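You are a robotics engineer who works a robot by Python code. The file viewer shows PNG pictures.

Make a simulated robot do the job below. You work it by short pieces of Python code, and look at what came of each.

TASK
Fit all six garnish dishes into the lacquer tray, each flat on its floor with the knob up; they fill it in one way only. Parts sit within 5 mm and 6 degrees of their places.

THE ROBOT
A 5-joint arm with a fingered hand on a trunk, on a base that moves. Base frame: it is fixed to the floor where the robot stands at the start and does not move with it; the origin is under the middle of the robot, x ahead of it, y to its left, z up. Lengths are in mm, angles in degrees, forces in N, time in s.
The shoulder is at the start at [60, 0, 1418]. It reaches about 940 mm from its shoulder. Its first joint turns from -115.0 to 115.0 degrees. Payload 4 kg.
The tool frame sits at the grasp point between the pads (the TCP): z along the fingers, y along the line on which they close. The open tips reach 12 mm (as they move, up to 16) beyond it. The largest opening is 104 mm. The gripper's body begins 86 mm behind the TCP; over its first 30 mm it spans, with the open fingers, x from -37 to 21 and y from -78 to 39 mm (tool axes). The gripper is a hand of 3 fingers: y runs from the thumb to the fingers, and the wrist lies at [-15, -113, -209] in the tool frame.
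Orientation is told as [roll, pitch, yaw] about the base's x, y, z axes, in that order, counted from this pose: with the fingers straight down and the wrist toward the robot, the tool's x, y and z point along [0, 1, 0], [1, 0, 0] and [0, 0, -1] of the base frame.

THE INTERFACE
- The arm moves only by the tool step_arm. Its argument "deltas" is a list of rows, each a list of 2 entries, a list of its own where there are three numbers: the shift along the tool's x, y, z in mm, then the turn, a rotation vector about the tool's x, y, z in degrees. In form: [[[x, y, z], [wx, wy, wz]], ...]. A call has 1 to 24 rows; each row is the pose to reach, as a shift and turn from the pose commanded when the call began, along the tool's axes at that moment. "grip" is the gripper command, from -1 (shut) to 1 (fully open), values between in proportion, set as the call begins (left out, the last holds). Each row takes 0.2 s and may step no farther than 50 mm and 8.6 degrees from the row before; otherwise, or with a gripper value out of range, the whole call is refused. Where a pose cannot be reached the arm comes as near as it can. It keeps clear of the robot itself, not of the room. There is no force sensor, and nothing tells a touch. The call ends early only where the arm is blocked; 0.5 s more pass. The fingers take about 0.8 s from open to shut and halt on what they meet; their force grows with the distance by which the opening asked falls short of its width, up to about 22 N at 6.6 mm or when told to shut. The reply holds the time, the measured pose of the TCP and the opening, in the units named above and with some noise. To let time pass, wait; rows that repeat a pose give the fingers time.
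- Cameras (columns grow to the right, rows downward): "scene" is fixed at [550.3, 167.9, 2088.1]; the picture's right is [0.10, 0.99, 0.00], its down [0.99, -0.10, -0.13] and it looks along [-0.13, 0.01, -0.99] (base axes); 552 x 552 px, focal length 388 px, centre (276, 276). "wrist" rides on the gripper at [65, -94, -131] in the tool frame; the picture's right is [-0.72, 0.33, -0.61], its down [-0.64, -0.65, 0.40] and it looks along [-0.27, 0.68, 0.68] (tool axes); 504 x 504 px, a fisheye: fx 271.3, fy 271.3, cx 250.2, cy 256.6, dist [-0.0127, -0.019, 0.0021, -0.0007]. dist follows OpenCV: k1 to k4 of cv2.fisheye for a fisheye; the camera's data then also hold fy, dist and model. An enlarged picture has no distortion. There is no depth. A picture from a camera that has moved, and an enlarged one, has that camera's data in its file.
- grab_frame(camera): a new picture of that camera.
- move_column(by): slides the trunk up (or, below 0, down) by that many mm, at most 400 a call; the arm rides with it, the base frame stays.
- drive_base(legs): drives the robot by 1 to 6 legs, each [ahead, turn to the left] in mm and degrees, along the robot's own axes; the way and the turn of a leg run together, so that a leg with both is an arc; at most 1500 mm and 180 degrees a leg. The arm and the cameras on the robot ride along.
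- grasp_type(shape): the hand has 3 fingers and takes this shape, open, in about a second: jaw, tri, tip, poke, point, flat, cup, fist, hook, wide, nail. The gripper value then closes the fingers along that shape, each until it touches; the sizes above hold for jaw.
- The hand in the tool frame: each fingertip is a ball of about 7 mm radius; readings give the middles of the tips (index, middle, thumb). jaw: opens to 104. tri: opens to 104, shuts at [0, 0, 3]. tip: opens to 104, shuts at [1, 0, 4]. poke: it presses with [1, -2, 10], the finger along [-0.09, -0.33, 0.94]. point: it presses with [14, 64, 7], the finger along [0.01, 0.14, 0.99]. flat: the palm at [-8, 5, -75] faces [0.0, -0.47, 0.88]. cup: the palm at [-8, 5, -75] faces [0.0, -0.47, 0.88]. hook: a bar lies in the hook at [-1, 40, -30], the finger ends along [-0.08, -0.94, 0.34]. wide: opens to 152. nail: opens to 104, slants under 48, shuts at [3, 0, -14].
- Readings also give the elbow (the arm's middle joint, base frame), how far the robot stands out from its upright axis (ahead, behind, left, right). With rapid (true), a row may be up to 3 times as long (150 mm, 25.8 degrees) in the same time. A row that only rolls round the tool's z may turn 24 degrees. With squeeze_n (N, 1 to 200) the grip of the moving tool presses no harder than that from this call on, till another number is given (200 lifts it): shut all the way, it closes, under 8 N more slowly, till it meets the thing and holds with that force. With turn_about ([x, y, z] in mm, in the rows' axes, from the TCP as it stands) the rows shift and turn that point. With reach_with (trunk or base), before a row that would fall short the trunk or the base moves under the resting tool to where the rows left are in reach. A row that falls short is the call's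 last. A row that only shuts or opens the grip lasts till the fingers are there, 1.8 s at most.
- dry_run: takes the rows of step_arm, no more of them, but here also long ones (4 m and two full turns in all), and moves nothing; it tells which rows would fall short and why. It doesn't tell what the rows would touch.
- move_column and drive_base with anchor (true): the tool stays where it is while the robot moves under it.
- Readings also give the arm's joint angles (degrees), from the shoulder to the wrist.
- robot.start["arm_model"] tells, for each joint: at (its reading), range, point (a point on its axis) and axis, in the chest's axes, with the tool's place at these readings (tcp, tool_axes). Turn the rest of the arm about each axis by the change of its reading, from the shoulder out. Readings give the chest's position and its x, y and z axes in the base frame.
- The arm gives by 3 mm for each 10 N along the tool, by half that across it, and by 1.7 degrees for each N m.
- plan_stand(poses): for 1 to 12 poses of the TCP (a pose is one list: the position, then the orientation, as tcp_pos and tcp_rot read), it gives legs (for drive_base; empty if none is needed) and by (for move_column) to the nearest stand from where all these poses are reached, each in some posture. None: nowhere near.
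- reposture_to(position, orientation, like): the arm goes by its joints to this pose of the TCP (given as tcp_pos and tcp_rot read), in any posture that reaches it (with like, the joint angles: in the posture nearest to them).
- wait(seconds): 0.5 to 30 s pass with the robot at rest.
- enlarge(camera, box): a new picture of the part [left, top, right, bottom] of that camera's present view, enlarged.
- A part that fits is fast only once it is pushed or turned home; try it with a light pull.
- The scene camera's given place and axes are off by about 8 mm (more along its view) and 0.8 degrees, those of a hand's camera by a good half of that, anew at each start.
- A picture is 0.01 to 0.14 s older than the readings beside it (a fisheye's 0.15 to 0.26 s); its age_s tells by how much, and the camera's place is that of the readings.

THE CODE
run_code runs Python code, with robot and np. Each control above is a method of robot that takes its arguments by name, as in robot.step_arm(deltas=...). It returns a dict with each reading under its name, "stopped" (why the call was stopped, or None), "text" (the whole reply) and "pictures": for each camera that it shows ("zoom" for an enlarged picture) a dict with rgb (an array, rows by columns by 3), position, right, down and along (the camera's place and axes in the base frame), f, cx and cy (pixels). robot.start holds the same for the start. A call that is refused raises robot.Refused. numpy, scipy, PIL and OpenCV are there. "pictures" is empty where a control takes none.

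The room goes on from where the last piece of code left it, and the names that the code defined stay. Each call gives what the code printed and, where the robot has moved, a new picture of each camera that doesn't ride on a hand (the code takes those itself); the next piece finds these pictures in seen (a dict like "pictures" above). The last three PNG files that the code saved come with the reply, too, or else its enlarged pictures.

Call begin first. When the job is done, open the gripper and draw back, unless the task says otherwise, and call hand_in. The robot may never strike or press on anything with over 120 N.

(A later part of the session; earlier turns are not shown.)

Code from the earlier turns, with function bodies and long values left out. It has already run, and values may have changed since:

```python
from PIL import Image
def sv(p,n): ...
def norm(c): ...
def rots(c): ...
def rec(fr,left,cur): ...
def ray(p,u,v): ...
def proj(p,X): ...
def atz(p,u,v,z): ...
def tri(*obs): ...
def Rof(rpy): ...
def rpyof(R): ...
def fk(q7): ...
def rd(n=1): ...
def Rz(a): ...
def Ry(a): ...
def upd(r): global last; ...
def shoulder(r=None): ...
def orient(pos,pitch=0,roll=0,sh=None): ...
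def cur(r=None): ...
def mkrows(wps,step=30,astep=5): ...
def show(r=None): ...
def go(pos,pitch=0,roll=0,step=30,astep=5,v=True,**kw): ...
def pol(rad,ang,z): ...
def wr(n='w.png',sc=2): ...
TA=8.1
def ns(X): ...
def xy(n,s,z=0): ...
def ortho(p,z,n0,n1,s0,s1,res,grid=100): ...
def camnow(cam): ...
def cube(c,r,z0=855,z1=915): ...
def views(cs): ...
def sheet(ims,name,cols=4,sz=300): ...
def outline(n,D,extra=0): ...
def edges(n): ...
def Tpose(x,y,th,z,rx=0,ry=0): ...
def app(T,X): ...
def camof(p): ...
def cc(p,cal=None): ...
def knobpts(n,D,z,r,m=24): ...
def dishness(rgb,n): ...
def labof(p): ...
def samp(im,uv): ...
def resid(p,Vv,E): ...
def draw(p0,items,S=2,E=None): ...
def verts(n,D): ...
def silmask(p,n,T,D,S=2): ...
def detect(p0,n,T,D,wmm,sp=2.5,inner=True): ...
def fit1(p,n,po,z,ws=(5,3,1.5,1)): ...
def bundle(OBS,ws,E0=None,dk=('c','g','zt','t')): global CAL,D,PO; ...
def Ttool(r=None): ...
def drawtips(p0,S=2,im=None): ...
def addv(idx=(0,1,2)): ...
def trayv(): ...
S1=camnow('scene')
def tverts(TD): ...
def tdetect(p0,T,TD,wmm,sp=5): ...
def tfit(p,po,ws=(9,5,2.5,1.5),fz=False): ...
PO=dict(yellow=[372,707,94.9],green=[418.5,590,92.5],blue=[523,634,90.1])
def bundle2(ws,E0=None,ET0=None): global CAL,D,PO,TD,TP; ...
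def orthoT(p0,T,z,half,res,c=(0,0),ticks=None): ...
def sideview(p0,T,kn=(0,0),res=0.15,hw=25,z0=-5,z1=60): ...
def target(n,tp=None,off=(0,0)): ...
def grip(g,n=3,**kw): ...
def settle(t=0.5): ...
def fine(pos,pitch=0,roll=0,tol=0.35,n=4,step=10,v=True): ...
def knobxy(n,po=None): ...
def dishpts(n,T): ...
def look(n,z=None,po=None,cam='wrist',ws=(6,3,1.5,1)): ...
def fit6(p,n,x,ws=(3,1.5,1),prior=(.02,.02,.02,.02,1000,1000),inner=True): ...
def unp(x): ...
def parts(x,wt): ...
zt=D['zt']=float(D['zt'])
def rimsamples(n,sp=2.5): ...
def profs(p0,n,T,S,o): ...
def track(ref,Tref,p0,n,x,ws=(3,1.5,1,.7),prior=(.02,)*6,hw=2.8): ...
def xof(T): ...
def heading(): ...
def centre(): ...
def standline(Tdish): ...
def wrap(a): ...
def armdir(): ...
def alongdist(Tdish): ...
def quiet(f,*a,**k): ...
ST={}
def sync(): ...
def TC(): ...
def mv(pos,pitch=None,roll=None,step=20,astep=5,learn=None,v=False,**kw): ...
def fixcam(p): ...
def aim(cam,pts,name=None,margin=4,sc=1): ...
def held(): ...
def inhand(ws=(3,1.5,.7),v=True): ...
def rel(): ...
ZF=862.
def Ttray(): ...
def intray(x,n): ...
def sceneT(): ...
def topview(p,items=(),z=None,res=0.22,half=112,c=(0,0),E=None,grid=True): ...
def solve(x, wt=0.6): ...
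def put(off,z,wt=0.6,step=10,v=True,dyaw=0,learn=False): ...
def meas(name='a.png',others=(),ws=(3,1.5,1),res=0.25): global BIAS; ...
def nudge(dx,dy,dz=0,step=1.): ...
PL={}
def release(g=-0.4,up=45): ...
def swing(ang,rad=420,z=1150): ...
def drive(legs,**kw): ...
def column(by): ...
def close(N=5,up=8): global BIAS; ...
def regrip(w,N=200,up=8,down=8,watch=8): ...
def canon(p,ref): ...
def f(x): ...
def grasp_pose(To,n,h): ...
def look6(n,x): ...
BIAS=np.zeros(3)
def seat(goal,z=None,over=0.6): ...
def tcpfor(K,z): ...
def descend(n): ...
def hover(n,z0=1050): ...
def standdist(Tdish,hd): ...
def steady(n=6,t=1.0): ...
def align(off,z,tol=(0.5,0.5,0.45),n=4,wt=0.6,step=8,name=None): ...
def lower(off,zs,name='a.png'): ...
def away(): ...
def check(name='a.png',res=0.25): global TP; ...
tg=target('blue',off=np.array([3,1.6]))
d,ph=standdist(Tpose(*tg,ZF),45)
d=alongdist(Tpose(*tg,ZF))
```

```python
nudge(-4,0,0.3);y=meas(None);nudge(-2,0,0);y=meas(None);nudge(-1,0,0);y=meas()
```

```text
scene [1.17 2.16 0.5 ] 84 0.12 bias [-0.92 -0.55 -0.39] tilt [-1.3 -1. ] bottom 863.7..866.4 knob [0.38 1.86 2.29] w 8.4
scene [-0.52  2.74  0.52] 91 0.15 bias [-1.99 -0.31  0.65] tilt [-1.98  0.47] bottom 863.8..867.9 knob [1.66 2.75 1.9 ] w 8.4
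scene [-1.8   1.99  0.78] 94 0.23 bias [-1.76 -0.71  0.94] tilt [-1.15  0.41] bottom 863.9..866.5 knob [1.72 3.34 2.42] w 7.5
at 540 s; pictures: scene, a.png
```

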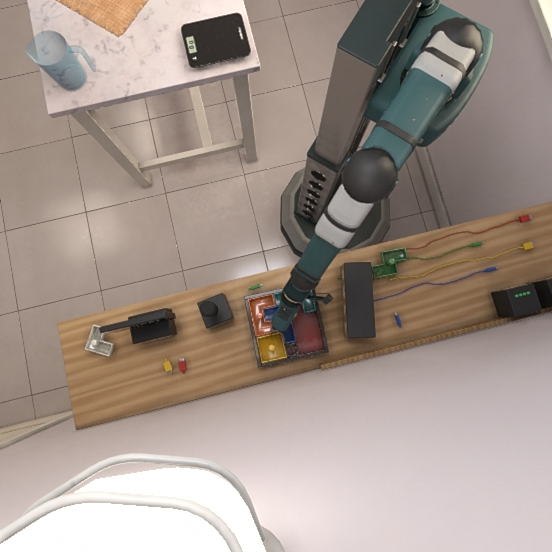

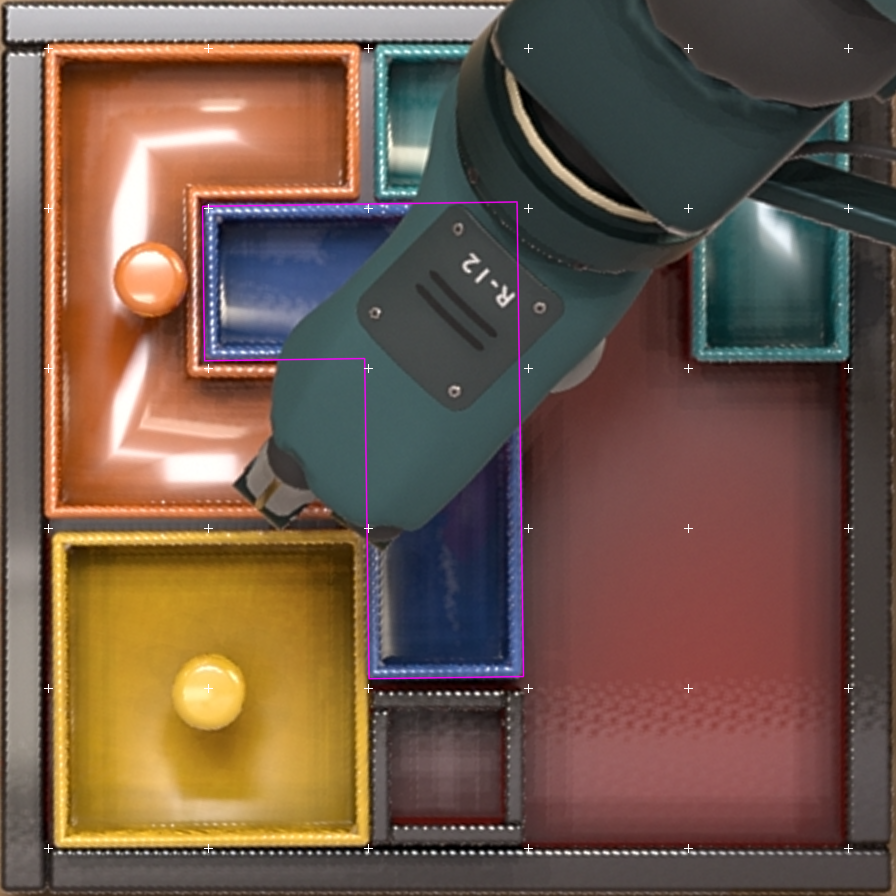

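```python
mv(ST['p'],ST['pitch'],ST['roll']+1.0,learn=False);nudge(-0.3,-0.3,-1.5);y=meas(None);nudge(0,0,-1.0);y=meas(None)
PL['blue']=y[:3];release();away();s=check()
```

```text
scene [-1.92  1.3   0.48] 102 0.21 bias [-2.17 -0.74  0.93] tilt [-0.44  0.22] bottom 863.1..864.2 knob [2.01 3.97 2.38] w 7.2
scene [-1.72  1.01  0.42] 86 0.2 bias [-2.54 -0.7   0.19] tilt [ 0.03 -0.37] bottom 862.1..862.8 knob [2.05 4.2  2.59] w 7.2
open 25.6
tray shift [-0.12 -0.43 -0.03]
teal [ 1.11  1.28 -0.12] 155 0.23
orange [-1.51  1.77  0.07] 214 0.22
yellow [ 0.01 -0.51  0.42] 143 0.21
blue [-1.65  1.46  0.32] 159 0.18
at 563 s; pictures: scene, a.png
```

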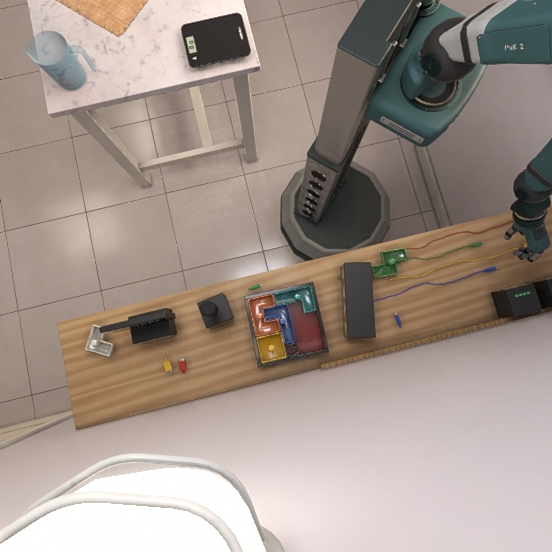

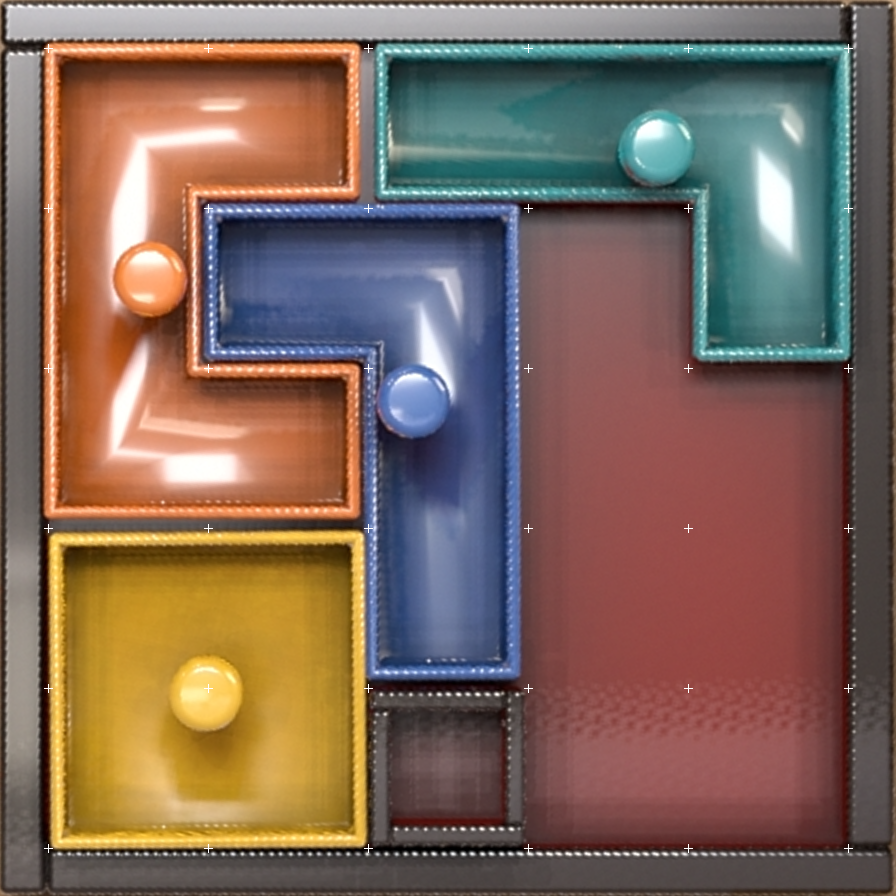

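```python
swing(TA-45,420,1150);drive([[-33,0]]);drive([[0,TA+90-heading()]])
drive([[-500,0]]);c=ns(centre());dh=np.degrees(np.arctan2(c[0]-58,c[1]+545))*-1+90-(heading()-TA);print(dh)
drive([[-545-ns(centre())[1],0]])
K=knobxy('white');print(ns(K),orient(K,sh=ST['sh'])[1]-TA)
```

```text
base [ 59.86 498.64] hd rel 45.26 shoulder [102.09 541.26] hand [ 397.99  242.14 1148.8 ] [286.0, 286.0, 326.0, 480.0] 570.0
base [ 59.63 498.47] hd rel 89.87 shoulder [ 59.77 558.47] hand [ 481.52  552.97 1150.3 ] [286.0, 286.0, 326.0, 480.0] 572.9
base [59.44 -5.33] hd rel 90.06 shoulder [59.38 54.67] hand [ 479.58   51.74 1148.8 ] [286.0, 286.0, 326.0, 480.0] 576.5
-0.21643833012223013
base [  59.75 -538.29] hd rel 89.83 shoulder [  59.93 -478.29] hand [ 482.12 -483.25 1148.7 ] [286.0, 286.0, 326.0, 480.0] 580.2
[ 492.26 -463.25    0.  ] -0.014493083525261241
at 581 s; pictures: scene
```

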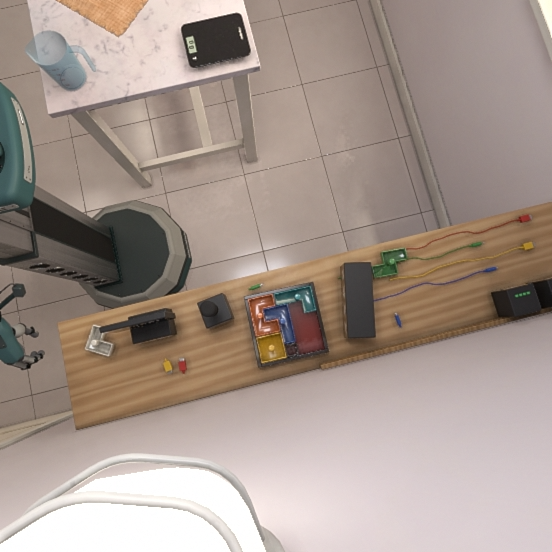

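```python
grip(-0.27,squeeze_n=200);mv(tcpfor(K,1100),0,0);mv(tcpfor(K,1020),step=15);settle();W=wr(None)
mv(tcpfor(K,960),step=15,v=True);settle();p,po,im=look('white');s=aim('scene',[xy(380,-560,950),xy(520,-300,1050)])
sheet([im,W['rgb'],s['rgb']],'a.png',3,520)
```

```text
dev [ 0.17 -0.89 -0.4 ] tcp [551.8, -390.3, 959.6] [0.0, 0.1, 8.1] w 38.2 q [89.8, 57.8, 0.0, 126.3, 0.0, -41.1, 0.0] chest [134.9, -524.6, 1377.1] hd 97.9 t 586.5
wrist white [ 551.54 -385.96   68.06] d [ 0.03  0.71 -0.19] 100 0.13
at 587 s; pictures: scene, a.png
```

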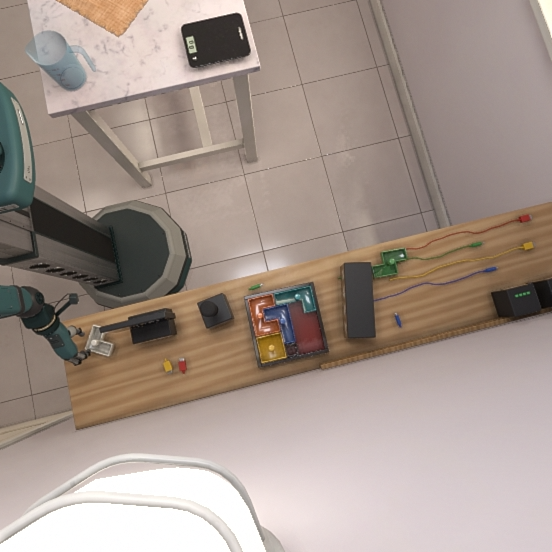

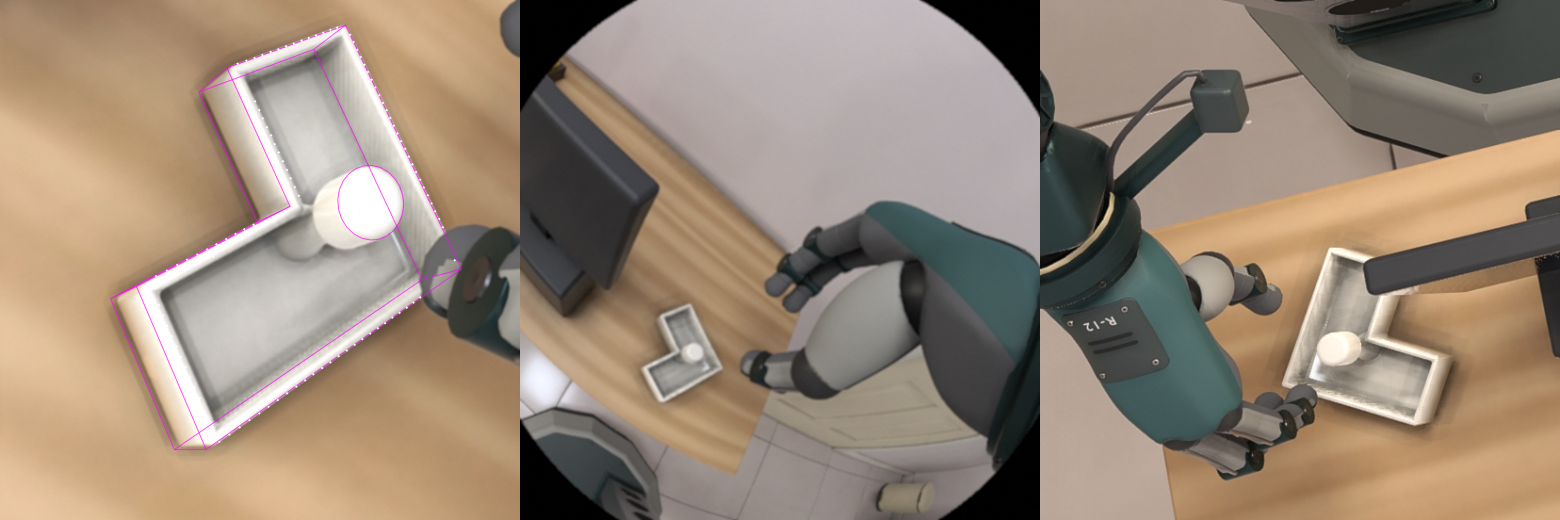

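```python
PO['white']=po;im1=descend('white');im2=close(N=8,up=8)
for i in range(3): settle(1.5);im3=inhand(v=False);rel()
sheet([im1,im3],'a.png',2,550)
```

```text
wrist white [ 551.68 -385.57   68.04] d [ 0.14  0.39 -0.02] 85 0.16
wrist white [ 552.17 -385.32   68.38] d [0.49 0.25 0.34] 60 0.14
knob in tool [0.18 1.54 2.  ]
inhand [ 550.55 -385.73   69.87  851.32   -0.39    0.  ] slip [-1.61 -0.41  1.48  0.18 -0.39  0.  ] 65 0.027
knob [ 0.28 -0.01  1.8 ] yaw,tilt [-28.36  -0.02   0.4 ] bottom z 851.0..851.6 11.1 595.3
inhand [ 550.23 -386.51   69.84  859.04   -1.48    0.57] slip [-0.32 -0.78 -0.03 -0.28 -1.09  0.57] 65 0.015
knob [0.22 0.04 2.06] yaw,tilt [-28.38   0.7    1.39] bottom z 857.8..860.0 10.4 596.6
[[8.5, 10.4, 3.8], [-9.0, 11.2, 4.1], [-0.2, -14.2, 1.8]]
knob [0.3  0.05 2.08] yaw,tilt [-28.28   1.54   0.15] bottom z 857.6..860.7 10.4 598.1
knob [0.32 0.04 2.1 ] yaw,tilt [-28.28   1.57   0.13] bottom z 857.6..860.7 10.4 599.6
knob [0.32 0.04 2.1 ] yaw,tilt [-28.28   1.58   0.13] bottom z 857.6..860.7 10.4 601.1
at 601 s; pictures: scene, a.png
```

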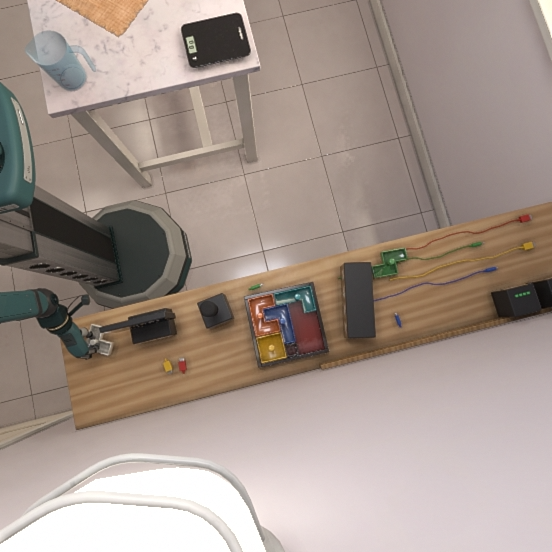

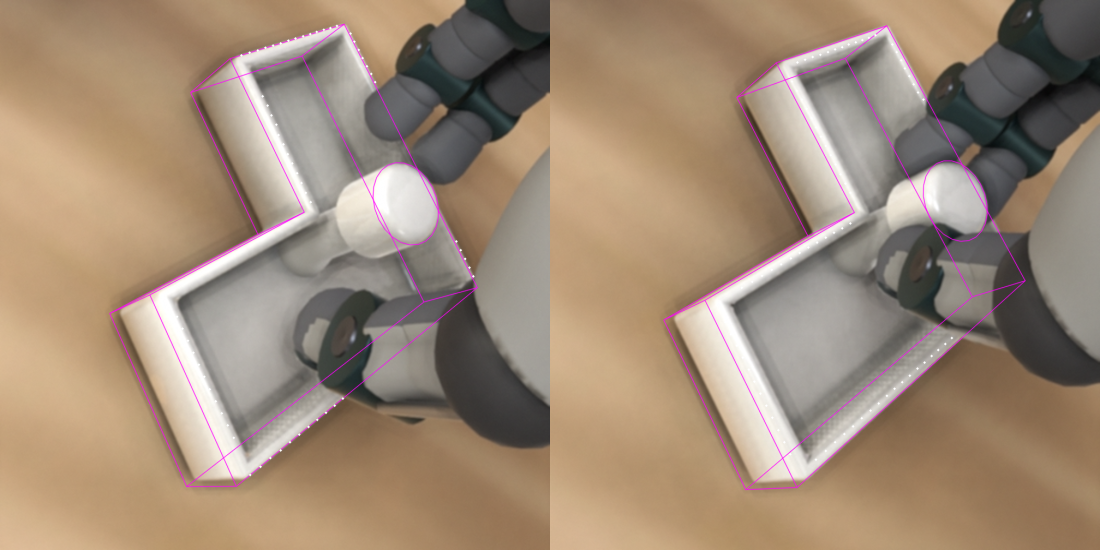

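```python
mv(np.r_[ST['p'][:2],1145],step=15);settle();inhand(v=False);rel()
tg=target('white',off=np.array([0,2.]));d=alongdist(Tpose(*tg,ZF));print(d)
drive([[d,0]]);steady();rel();print(alongdist(Tpose(*tg,ZF)))
mv(tcpfor(knobxy('white',tg),1145),step=20)
put((-0.4,5),930,step=15,learn=True,wt=5);steady();y=meas(ws=(5,3,1.5,1));print(alongdist(Tpose(*tg,ZF)))
```

```text
knob [0.15 0.1  2.23] yaw,tilt [-28.23   1.82  -0.37] bottom z 1103.6..1106.9 10.3 605.6
344.23898384153625
base [  59.36 -192.58] hd rel 89.67 shoulder [  59.7  -132.59] hand [ 493.38 -116.68 1146.  ] [286.0, 286.0, 326.0, 483.0] 607.9
knob [0.21 0.04 2.04] yaw,tilt [-28.22   1.8   -0.07] bottom z 1104.5..1107.8 10.3 610.4
-7.6812015857939535
pitch,roll [-1.8  -0.15] left yaw,tilt [-0.46 -0.02 -0.01]
scene [-0.47  5.4  -0.31] 25 0.03 bias [ 0.36 -0.63  0.13] tilt [1.07 0.32] bottom 929.6..931.3 knob [ 0.67 -0.34  1.57] w 11.7
11.206952318186453
at 621 s; pictures: scene, a.png
```

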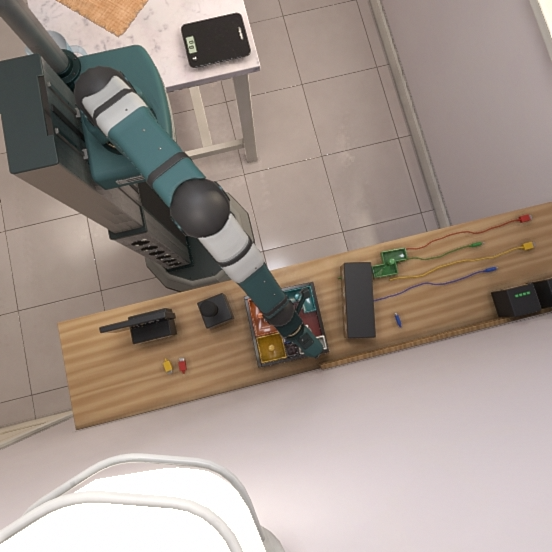

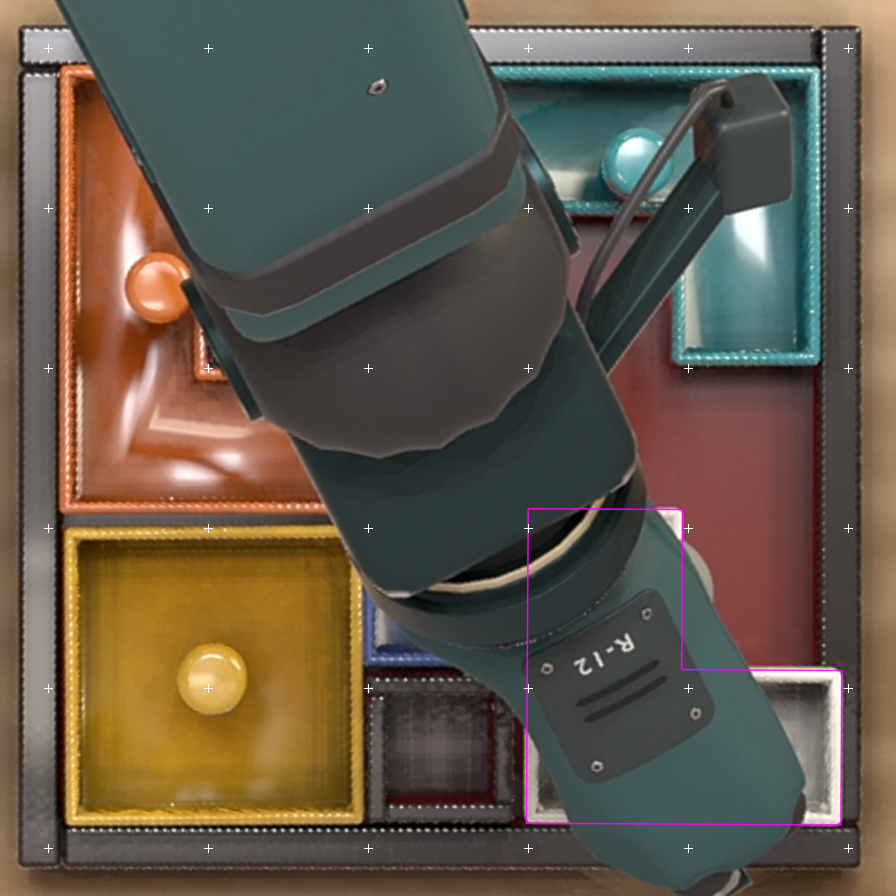

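```python
put((-0.4,5),905,learn=True);steady();y=meas(None)
y=align((-0.4,5),888,tol=(0.4,1.5,0.5),name='a.png')
n='white';p=aim('wrist',dishpts(n,held()),margin=25)
Tw=held();sh=np.eye(4);sh[:2,3]=-BIAS[:2]
Image.fromarray(draw(p,[(n,Tw),('tray',sh@Ttray()),('blue',sh@Tpose(*PL['blue'],ZF))])).save('b.png')
```

```text
pitch,roll [-1.5  -0.71] left yaw,tilt [0.18 0.58 0.4 ]
scene [-1.24  2.73  0.08] 23 0.01 bias [ 0.53 -0.13 -0.42] tilt [-0.77 -1.87] bottom 902.8..905.8 knob [ 0.42 -0.1   2.28] w 8.6
pitch,roll [-0.41 -0.06] left yaw,tilt [-0.32 -1.07 -0.72]
scene [-0.32  5.02 -0.06] 23 0.02 bias [0.38 0.02 0.1 ] tilt [-1.42 -0.74] bottom 886.7..889.2 knob [0.49 0.05 2.29] w 8.7
at 628 s; pictures: scene, a.png, b.png
```

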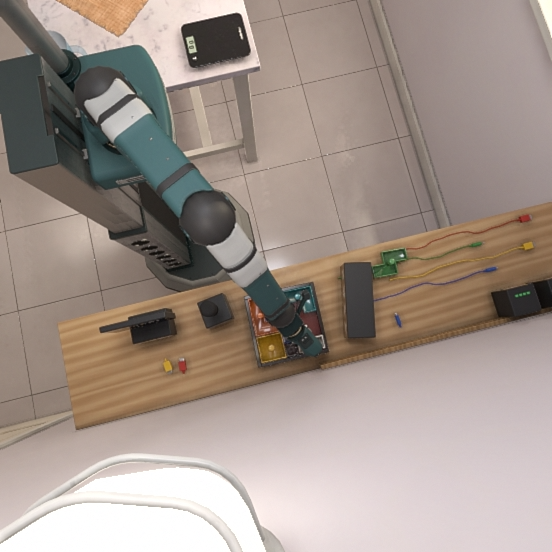

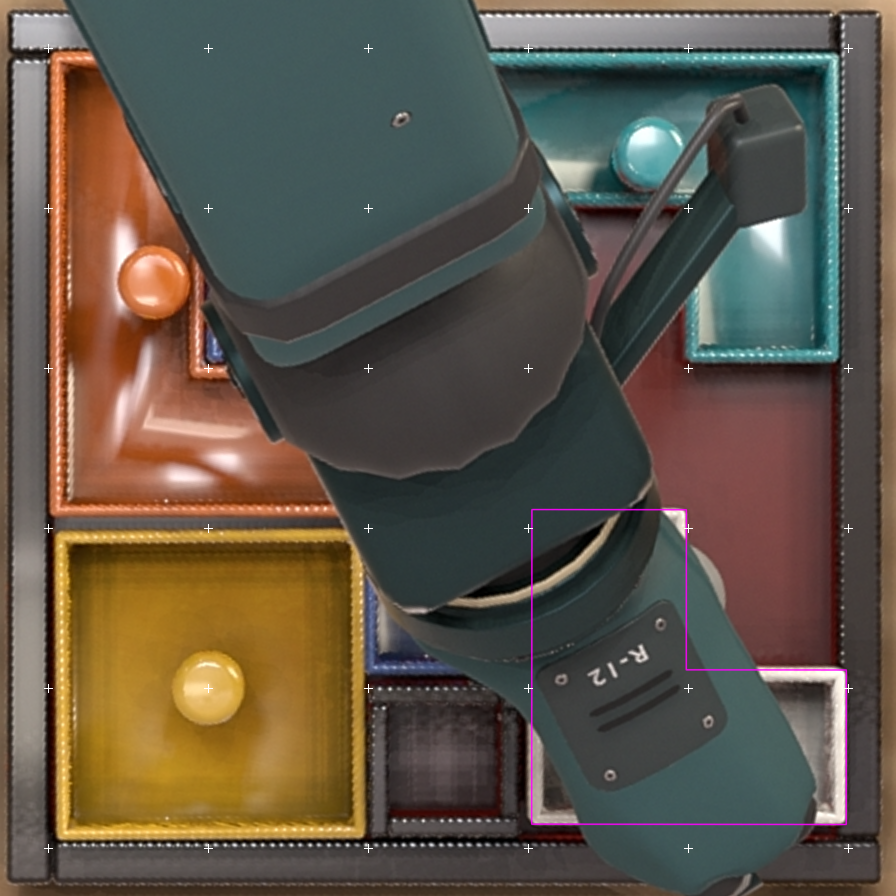

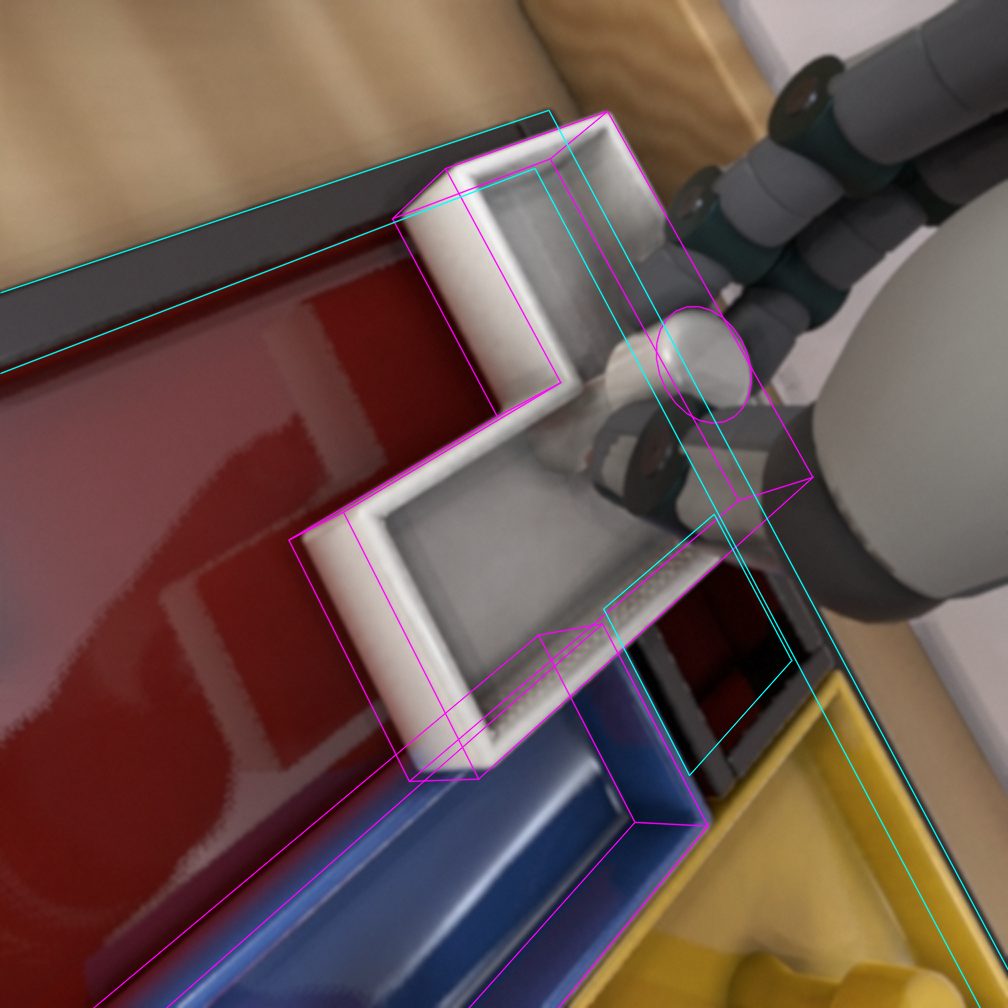

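```python
y=lower((-0.5,5),[883,878,873,869,865.5])
```

```text
scene [-1.3   4.98 -0.05] 23 0.02 bias [ 0.51 -0.78  0.11] tilt [-1.38 -0.7 ] bottom 881.8..884.1 knob [0.47 0.06 2.31] w 8.7
scene [0.38 4.83 0.01] 23 0.02 bias [0.49 0.06 0.04] tilt [-1.26 -0.71] bottom 876.7..878.9 knob [0.4  0.11 2.47] w 8.7
scene [-1.27  6.04  0.32] 21 0.01 bias [ 0.74 -0.4   0.04] tilt [-2.07  2.12] bottom 870.5..876.2 knob [0.11 0.75 2.28] w 9.7
scene [-0.45  5.66  0.33] 21 0.02 bias [ 0.2  -0.35 -0.01] tilt [-2.15  2.16] bottom 866.2..872.1 knob [0.13 0.7  2.17] w 9.7
CAUGHT?
scene [-0.45  5.66  0.33] 21 0.02 bias [ 0.2  -0.34 -0.01] tilt [-2.15  2.17] bottom 866.2..872.1 knob [0.13 0.7  2.18] w 9.7
at 633 s; pictures: scene, a.png
```

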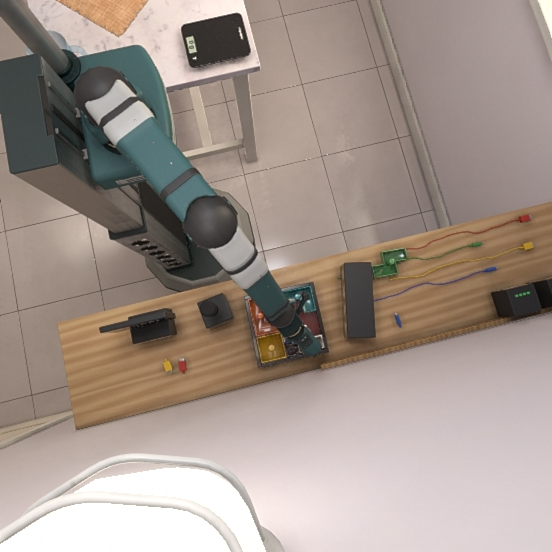

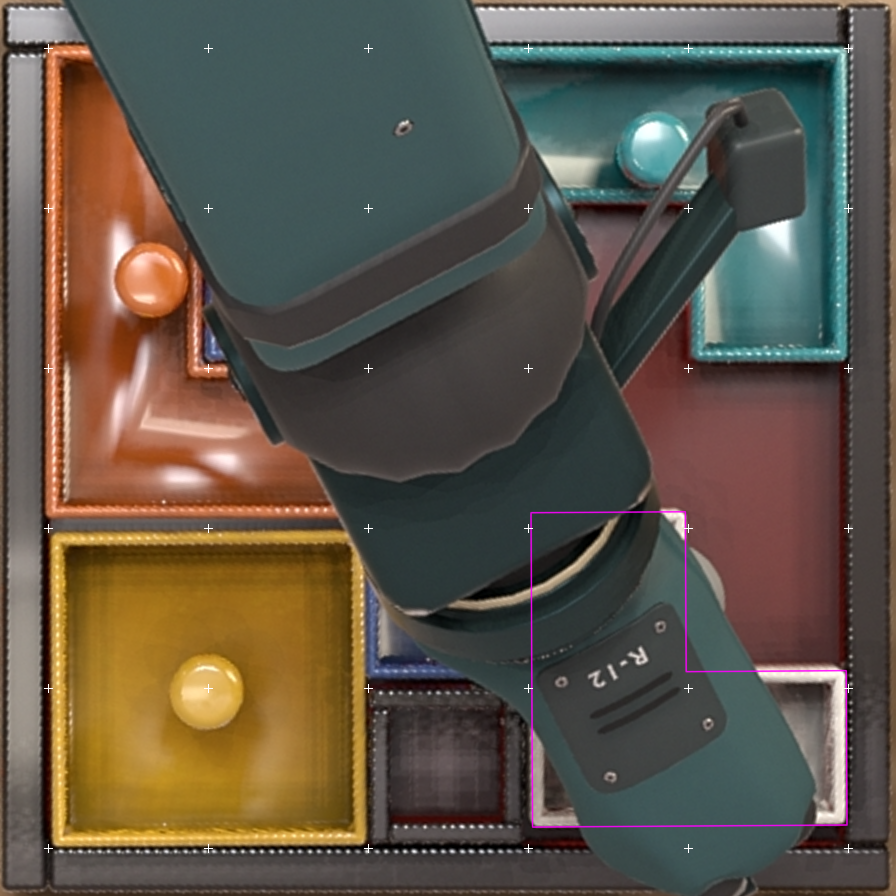

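```python
put((-0.4,4),866,wt=1.0,step=2);y=meas(None)
y=lower((-0.2,3),[864.5],name=None)
o=intray(y,'white');nudge(0,-o[1]-0.8,0,step=1.5);y=meas()
```

```text
pitch,roll [-3.42  0.43] left yaw,tilt [-0.17 -0.19 -0.13]
scene [-0.53  4.    0.05] 25 0.02 bias [ 0.38 -0.34  0.24] tilt [-0.07 -0.27] bottom 865.7..866.2 knob [0.1  0.36 2.19] w 9.8
scene [-0.41  2.47  0.04] 25 0.01 bias [ 0.93 -0.5   0.25] tilt [-0.04 -0.29] bottom 864.3..864.7 knob [0.09 0.36 2.2 ] w 9.8
scene [ 0.15 -0.39  0.03] 24 0.01 bias [0.56 0.02 0.39] tilt [-0.02 -0.13] bottom 864.4..864.6 knob [0.08 0.34 2.19] w 9.8
at 637 s; pictures: scene, a.png
```

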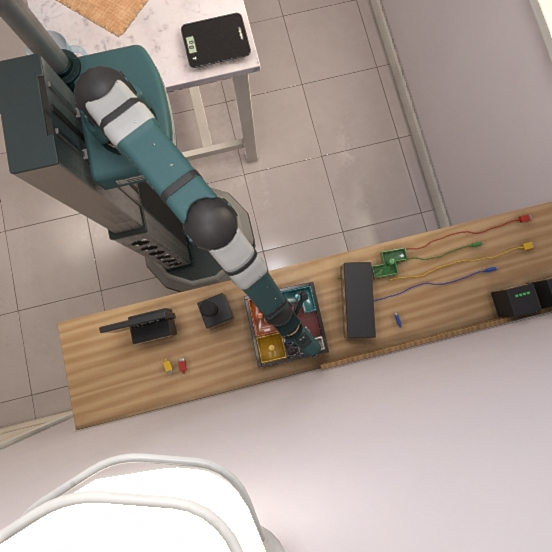

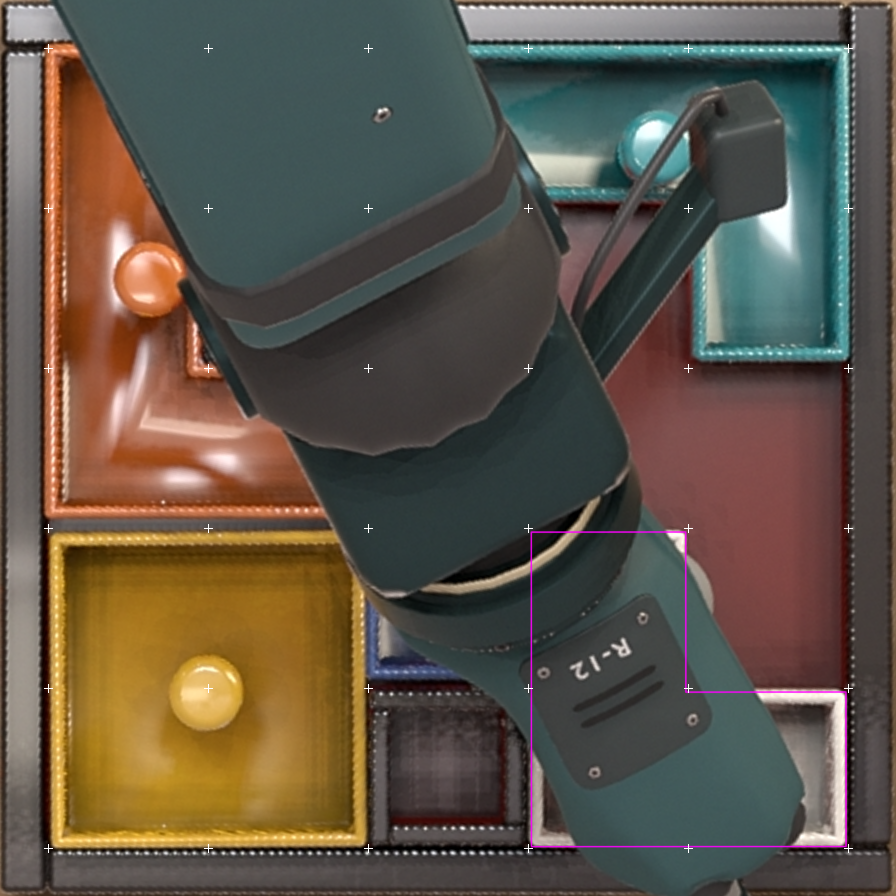

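```python
nudge(-1.4,-0.8,-0.5);y=meas(None);nudge(0,0,-1.6);y=meas(None)
PL['white']=y[:3];release();mv(np.r_[ST['p'][:2],1120],0,0);mv(pol(430,armdir(),1150));swing(TA-25,420,1150);s=check()
```

```text
scene [-0.36 -0.11  0.84] 24 0.01 bias [-0.27  0.1   0.27] tilt [ 1.18 -0.05] bottom 863.5..865.3 knob [0.16 0.08 1.94] w 11.2
scene [-1.17 -0.53  0.37] 24 0.02 bias [-0.03 -0.05  0.07] tilt [ 0.01 -0.3 ] bottom 862.6..863.0 knob [0.24 0.27 1.73] w 11.2
open 31.3
clock: 654.3
tcp_pos: [486.4, -209.5, 1150.4]
tcp_rot: [0.0, 0.2, -14.4]
grip_width: 31.7
shape: tri
fingertips: [[9.6, 21.7, 3.5], [-8.7, 23.3, 3.1], [0.8, -22.9, 2.8]]
joint angles: [112.2, 20.1, 0.0, 140.8, 0.0, -17.8, 0.0]
elbow: [228.3, -157.8, 1679.7]
out of reach, approached as far as the arm can: row 4 (row 4: joint 1 at its end (1 is at the shoulder); short by 34.0 mm and 4.0 degrees)
joints allow a turn about the tool's z of: [0.0, 0.0]
trunk travel left (down, up): [-890.0, 100.0]
robot x, y, heading: [88.8, -181.4, 97.6]
stands out: [286.0, 286.0, 326.0, 447.0]
chest position: [85.7, -181.9, 1377.7]
chest axes: [[-0.1352, 0.9908, -0.0002], [-0.9908, -0.1352, 0.0], [0.0, 0.0002, 1.0]]
Traceback (most recent call last):
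  File "code86", line 3, in <module>
    PL['white']=y[:3];release();mv(np.r_[ST['p'][:2],1120],0,0);mv(pol(430,armdir(),1150));swing(TA-25,420,1150);s=check()
                                                                                           ~~~~~^^^^^^^^^^^^^^^^
  File "code44", line 4, in swing
    for i in range(k): mv(pol(rad,a0+d*(i+1)/k,z),0,0,step=35)
                       ~~^^^^^^^^^^^^^^^^^^^^^^^^^^^^^^^^^^^^^
  File "code38", line 24, in mv
    if r['stopped'] or 'short' in r['text']: print(r['text']);sync();raise RuntimeError('move ended early')
                                                                     ^^^^^^^^^^^^^^^^^^^^^^^^^^^^^^^^^^^^^^
RuntimeError: move ended early
at 654 s; pictures: scene, 981_zoom.png, 984_zoom.png, 985_zoom.png
```

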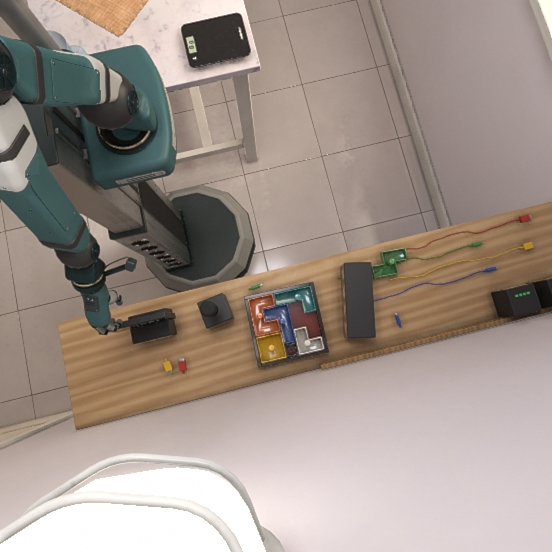

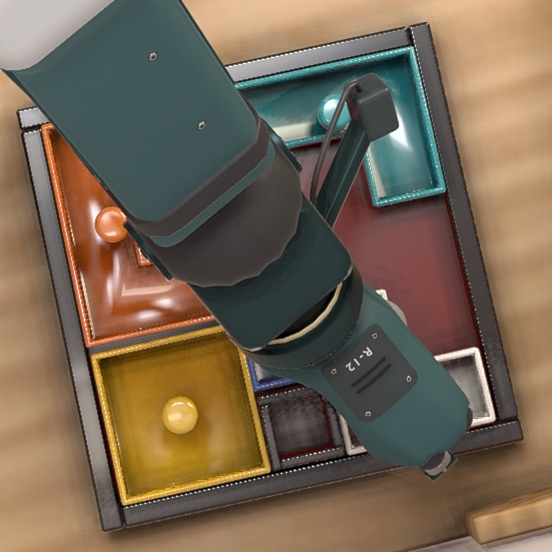

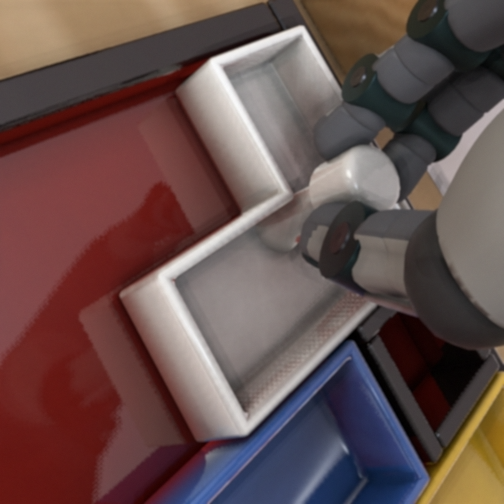

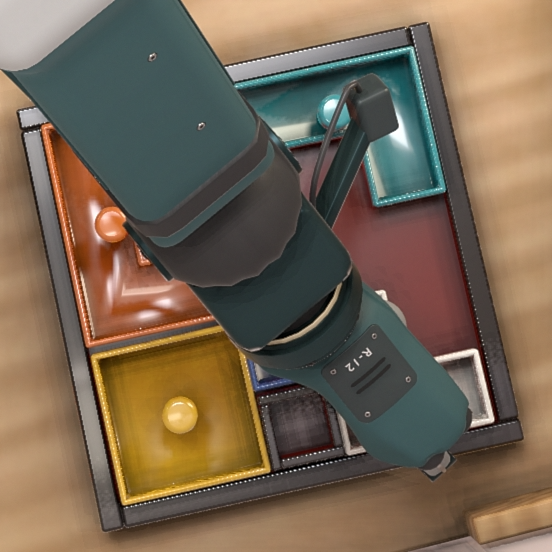

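```python
s=check()
g=aim('scene',dishpts('green',Tpose(*PO['green'],zt)));po,E,m=fit1(g,'green',PO['green'],zt,ws=(4,2,1.5,1));print(po,po-PO['green'],len(E),m);PO['green']=po
mv(pol(420,TA-5,1150),0,0,v=True);sync()
drive([[12-ns(shoulder())[1],0]]);swing(TA+45,420,1150)
K=knobxy('green');print(ns(K),orient(K,sh=ST['sh'])[1]-TA)
```

```text
tray shift [-0.27 -0.44 -0.04]
teal [ 1.17  1.2  -0.13] 129 0.2
orange [-1.55  1.63  0.12] 202 0.26
yellow [ 0.01 -0.66  0.41] 143 0.21
blue [-1.62  1.27  0.47] 137 0.2
white [-1.27 -0.6   0.37] 78 0.1
[391.94 549.99  94.58] [-0.01 -0.03  0.01] 131 0.1493262542859271
dev [-0.47 -0.56 -0.3 ] tcp [496.5, -100.3, 1149.7] [0.1, -0.4, 0.8] w 31.7 q [96.9, 20.3, 0.0, 140.8, 0.0, -18.5, 0.1] chest [85.7, -182.2, 1377.7] hd 97.8 t 656.5
base [ 61.36 -47.22] hd rel 89.59 shoulder [61.78 12.78] hand [ 478.71  -26.01 1150.5 ] [286.0, 286.0, 326.0, 476.0] 658.0
[465.52 489.27   0.  ] 48.323404240244386
at 662 s; pictures: scene, a.png
```

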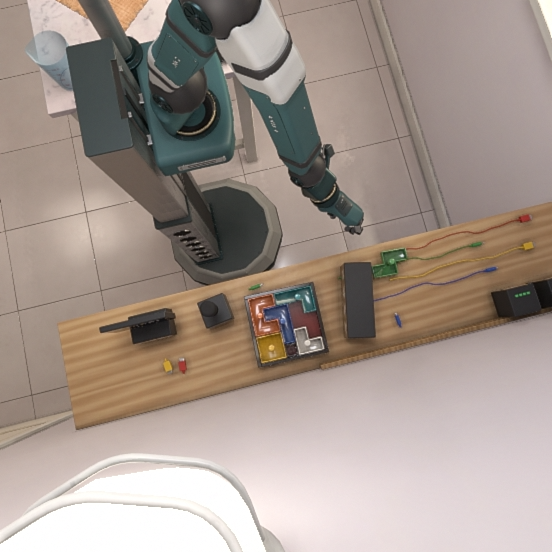

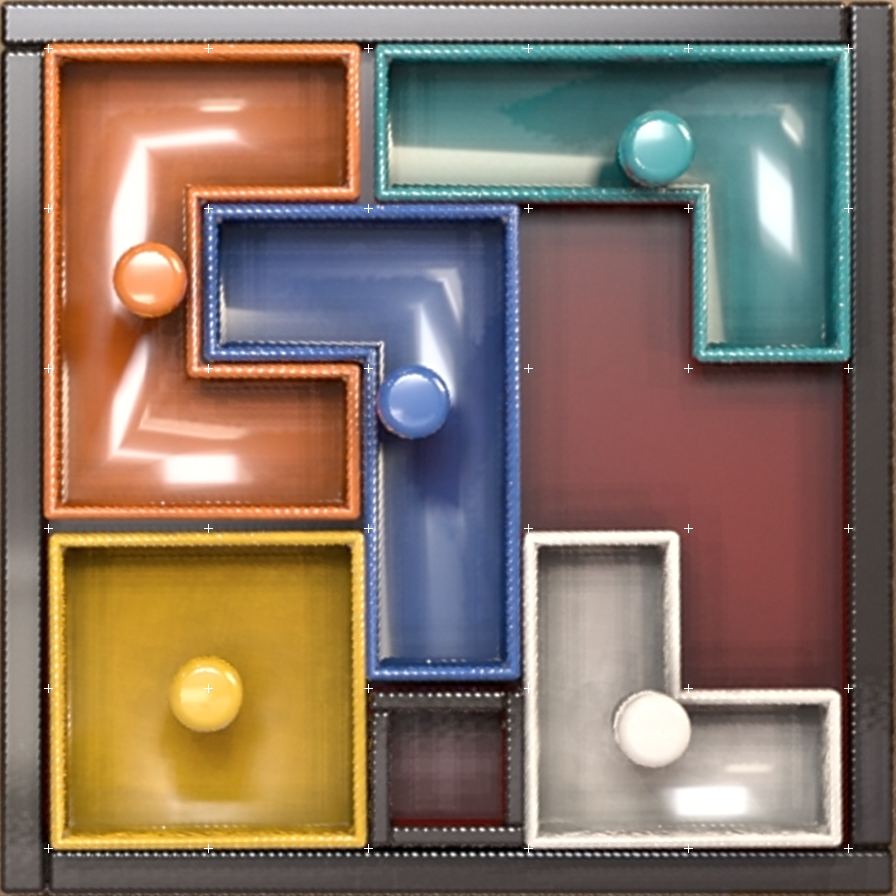

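```python
im=hover('green');s=aim('scene',[xy(430,400,930),xy(520,560,900)]);W=wr(None)
sheet([im,W['rgb'],s['rgb']],'a.png',3,520)
print('box corner',ns(atz(cc(S1),370,262.5,928)),ns(atz(cc(S1),375.5,337,928)))
```

```text
dev [-0.69  0.65  0.8 ] tcp [390.7, 549.8, 960.8] [0.1, 0.1, 56.3] w 37.5 q [41.2, 67.0, 0.0, 87.9, 0.0, -11.8, 0.2] chest [67.3, -37.0, 1377.0] hd 97.7 t 668.3
wrist green [392.91 549.23  94.93] d [ 0.97 -0.75  0.35] 125 0.1
box corner [455.51 412.54 928.  ] [675.94 368.65 928.  ]
at 669 s; pictures: scene, a.png
```

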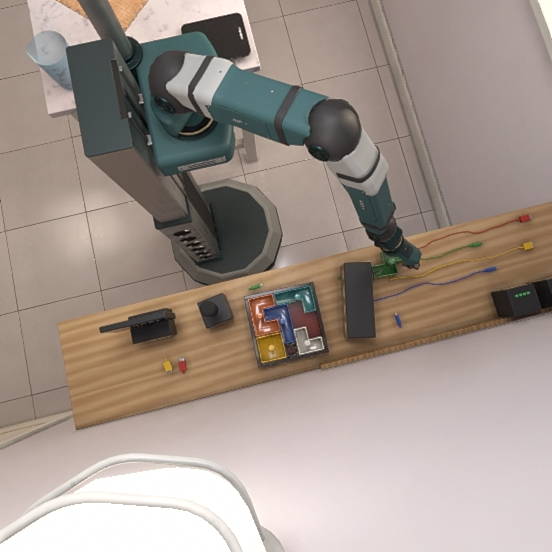

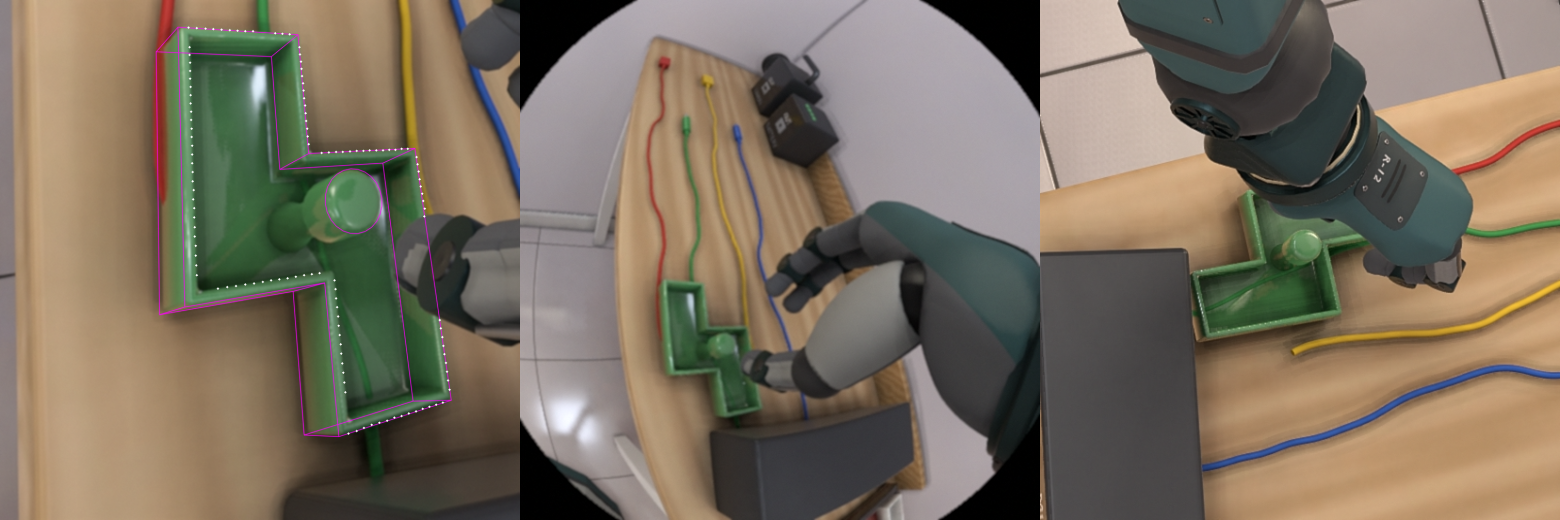

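```python
im1=descend('green');im2=close(N=8,up=8)
for i in range(3): settle(1.5);im3=inhand(v=False);rel()
sheet([im1,im3],'a.png',2,550)
```

```text
wrist green [393.22 549.87  94.88] d [ 0.31  0.64 -0.05] 115 0.11
wrist green [392.66 550.09  94.94] d [-0.56  0.22  0.06] 97 0.12
knob in tool [0.59 0.87 2.  ]
inhand [393.45 551.4   94.93 851.26   0.12  -0.07] slip [ 0.79  1.3  -0.01  0.13  0.12 -0.07] 78 0.023
knob [0.65 2.3  1.87] yaw,tilt [-51.3   -0.2    0.04] bottom z 851.1..851.4 10.4 676.9
inhand [393.7  551.14  95.04 859.19  -0.18  -0.58] slip [ 0.25 -0.26  0.11 -0.07 -0.3  -0.51] 76 0.028
knob [0.69 2.2  1.94] yaw,tilt [-51.2   -0.23   0.63] bottom z 858.6..859.8 10.4 678.2
[[8.8, 13.7, 4.3], [-7.9, 12.2, 3.2], [0.1, -12.9, 3.4]]
knob [0.68 2.21 1.97] yaw,tilt [-51.19  -0.24   0.63] bottom z 858.5..859.8 10.4 679.7
knob [0.68 2.21 1.97] yaw,tilt [-51.2   -0.24   0.63] bottom z 858.5..859.8 10.4 681.2
knob [0.68 2.21 1.97] yaw,tilt [-51.19  -0.23   0.63] bottom z 858.5..859.8 10.4 682.7
at 683 s; pictures: scene, a.png
```

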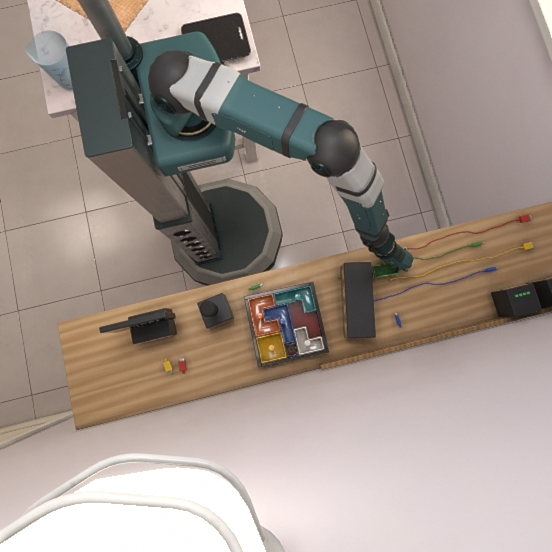

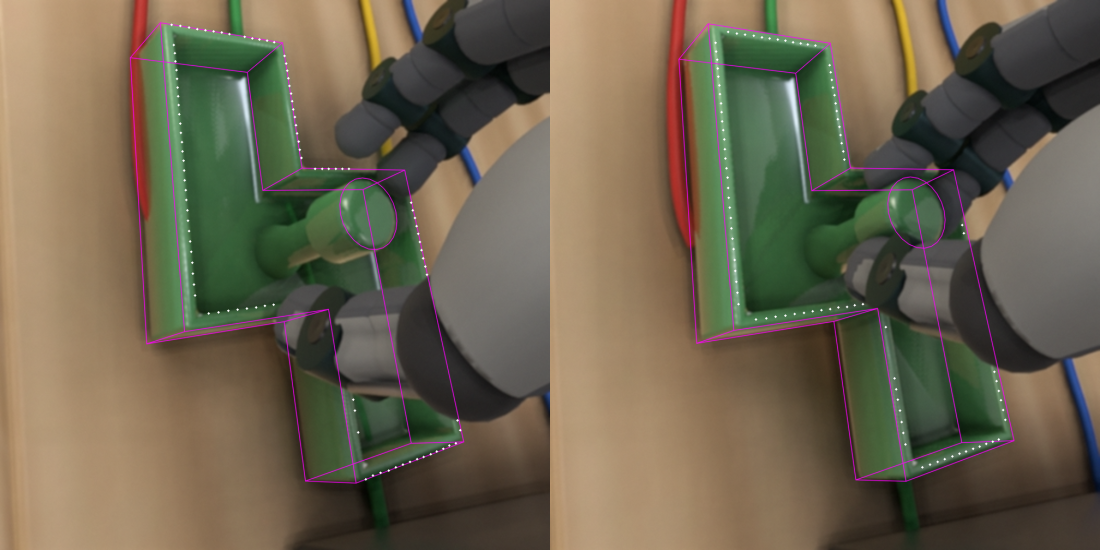

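```python
mv(np.r_[ST['p'][:2],1040],step=15);mv(pol(430,armdir(),1040));swing(TA+0,rad=430,z=1040);inhand(v=False);rel()
OG=(-0.7,0.3);tg=target('green',off=np.array(OG));d,ph=standdist(Tpose(*tg,ZF),50);print(d,ph)
drive([[d,0]]);drive([[0,TA+50-heading()]]);steady();rel();print(alongdist(Tpose(*tg,ZF)))
put(OG,930,step=15,learn=True,wt=5);steady();y=meas(ws=(5,3,1.5,1));print(alongdist(Tpose(*tg,ZF)))
```

```text
knob [0.89 2.23 1.79] yaw,tilt [-49.2    2.15  -1.53] bottom z 998.1..1002.1 10.8 692.6
621.3840426527314 -44.20643617190896
base [ 65.19 573.74] hd rel 89.75 shoulder [ 65.46 633.74] hand [ 496.08  635.44 1038.5 ] [286.0, 286.0, 326.0, 482.0] 696.0
base [ 65.09 573.75] hd rel 50.33 shoulder [103.39 619.94] hand [ 435.76  347.87 1038.3 ] [286.0, 286.0, 326.0, 482.0] 698.8
knob [0.74 1.87 2.62] yaw,tilt [-49.87  -2.61   1.13] bottom z 995.6..999.9 9.4 702.3
-49.231990953350476
pitch,roll [2.6  1.54] left yaw,tilt [-3.95 -0.21  0.15]
scene [ 0.37  1.33 -2.65] 116 0.16 bias [-0.26 -0.76  0.36] tilt [2.63 2.43] bottom 928.3..933.6 knob [0.47 2.23 2.08] w 9.5
-23.42694090279832
at 709 s; pictures: scene, a.png
```

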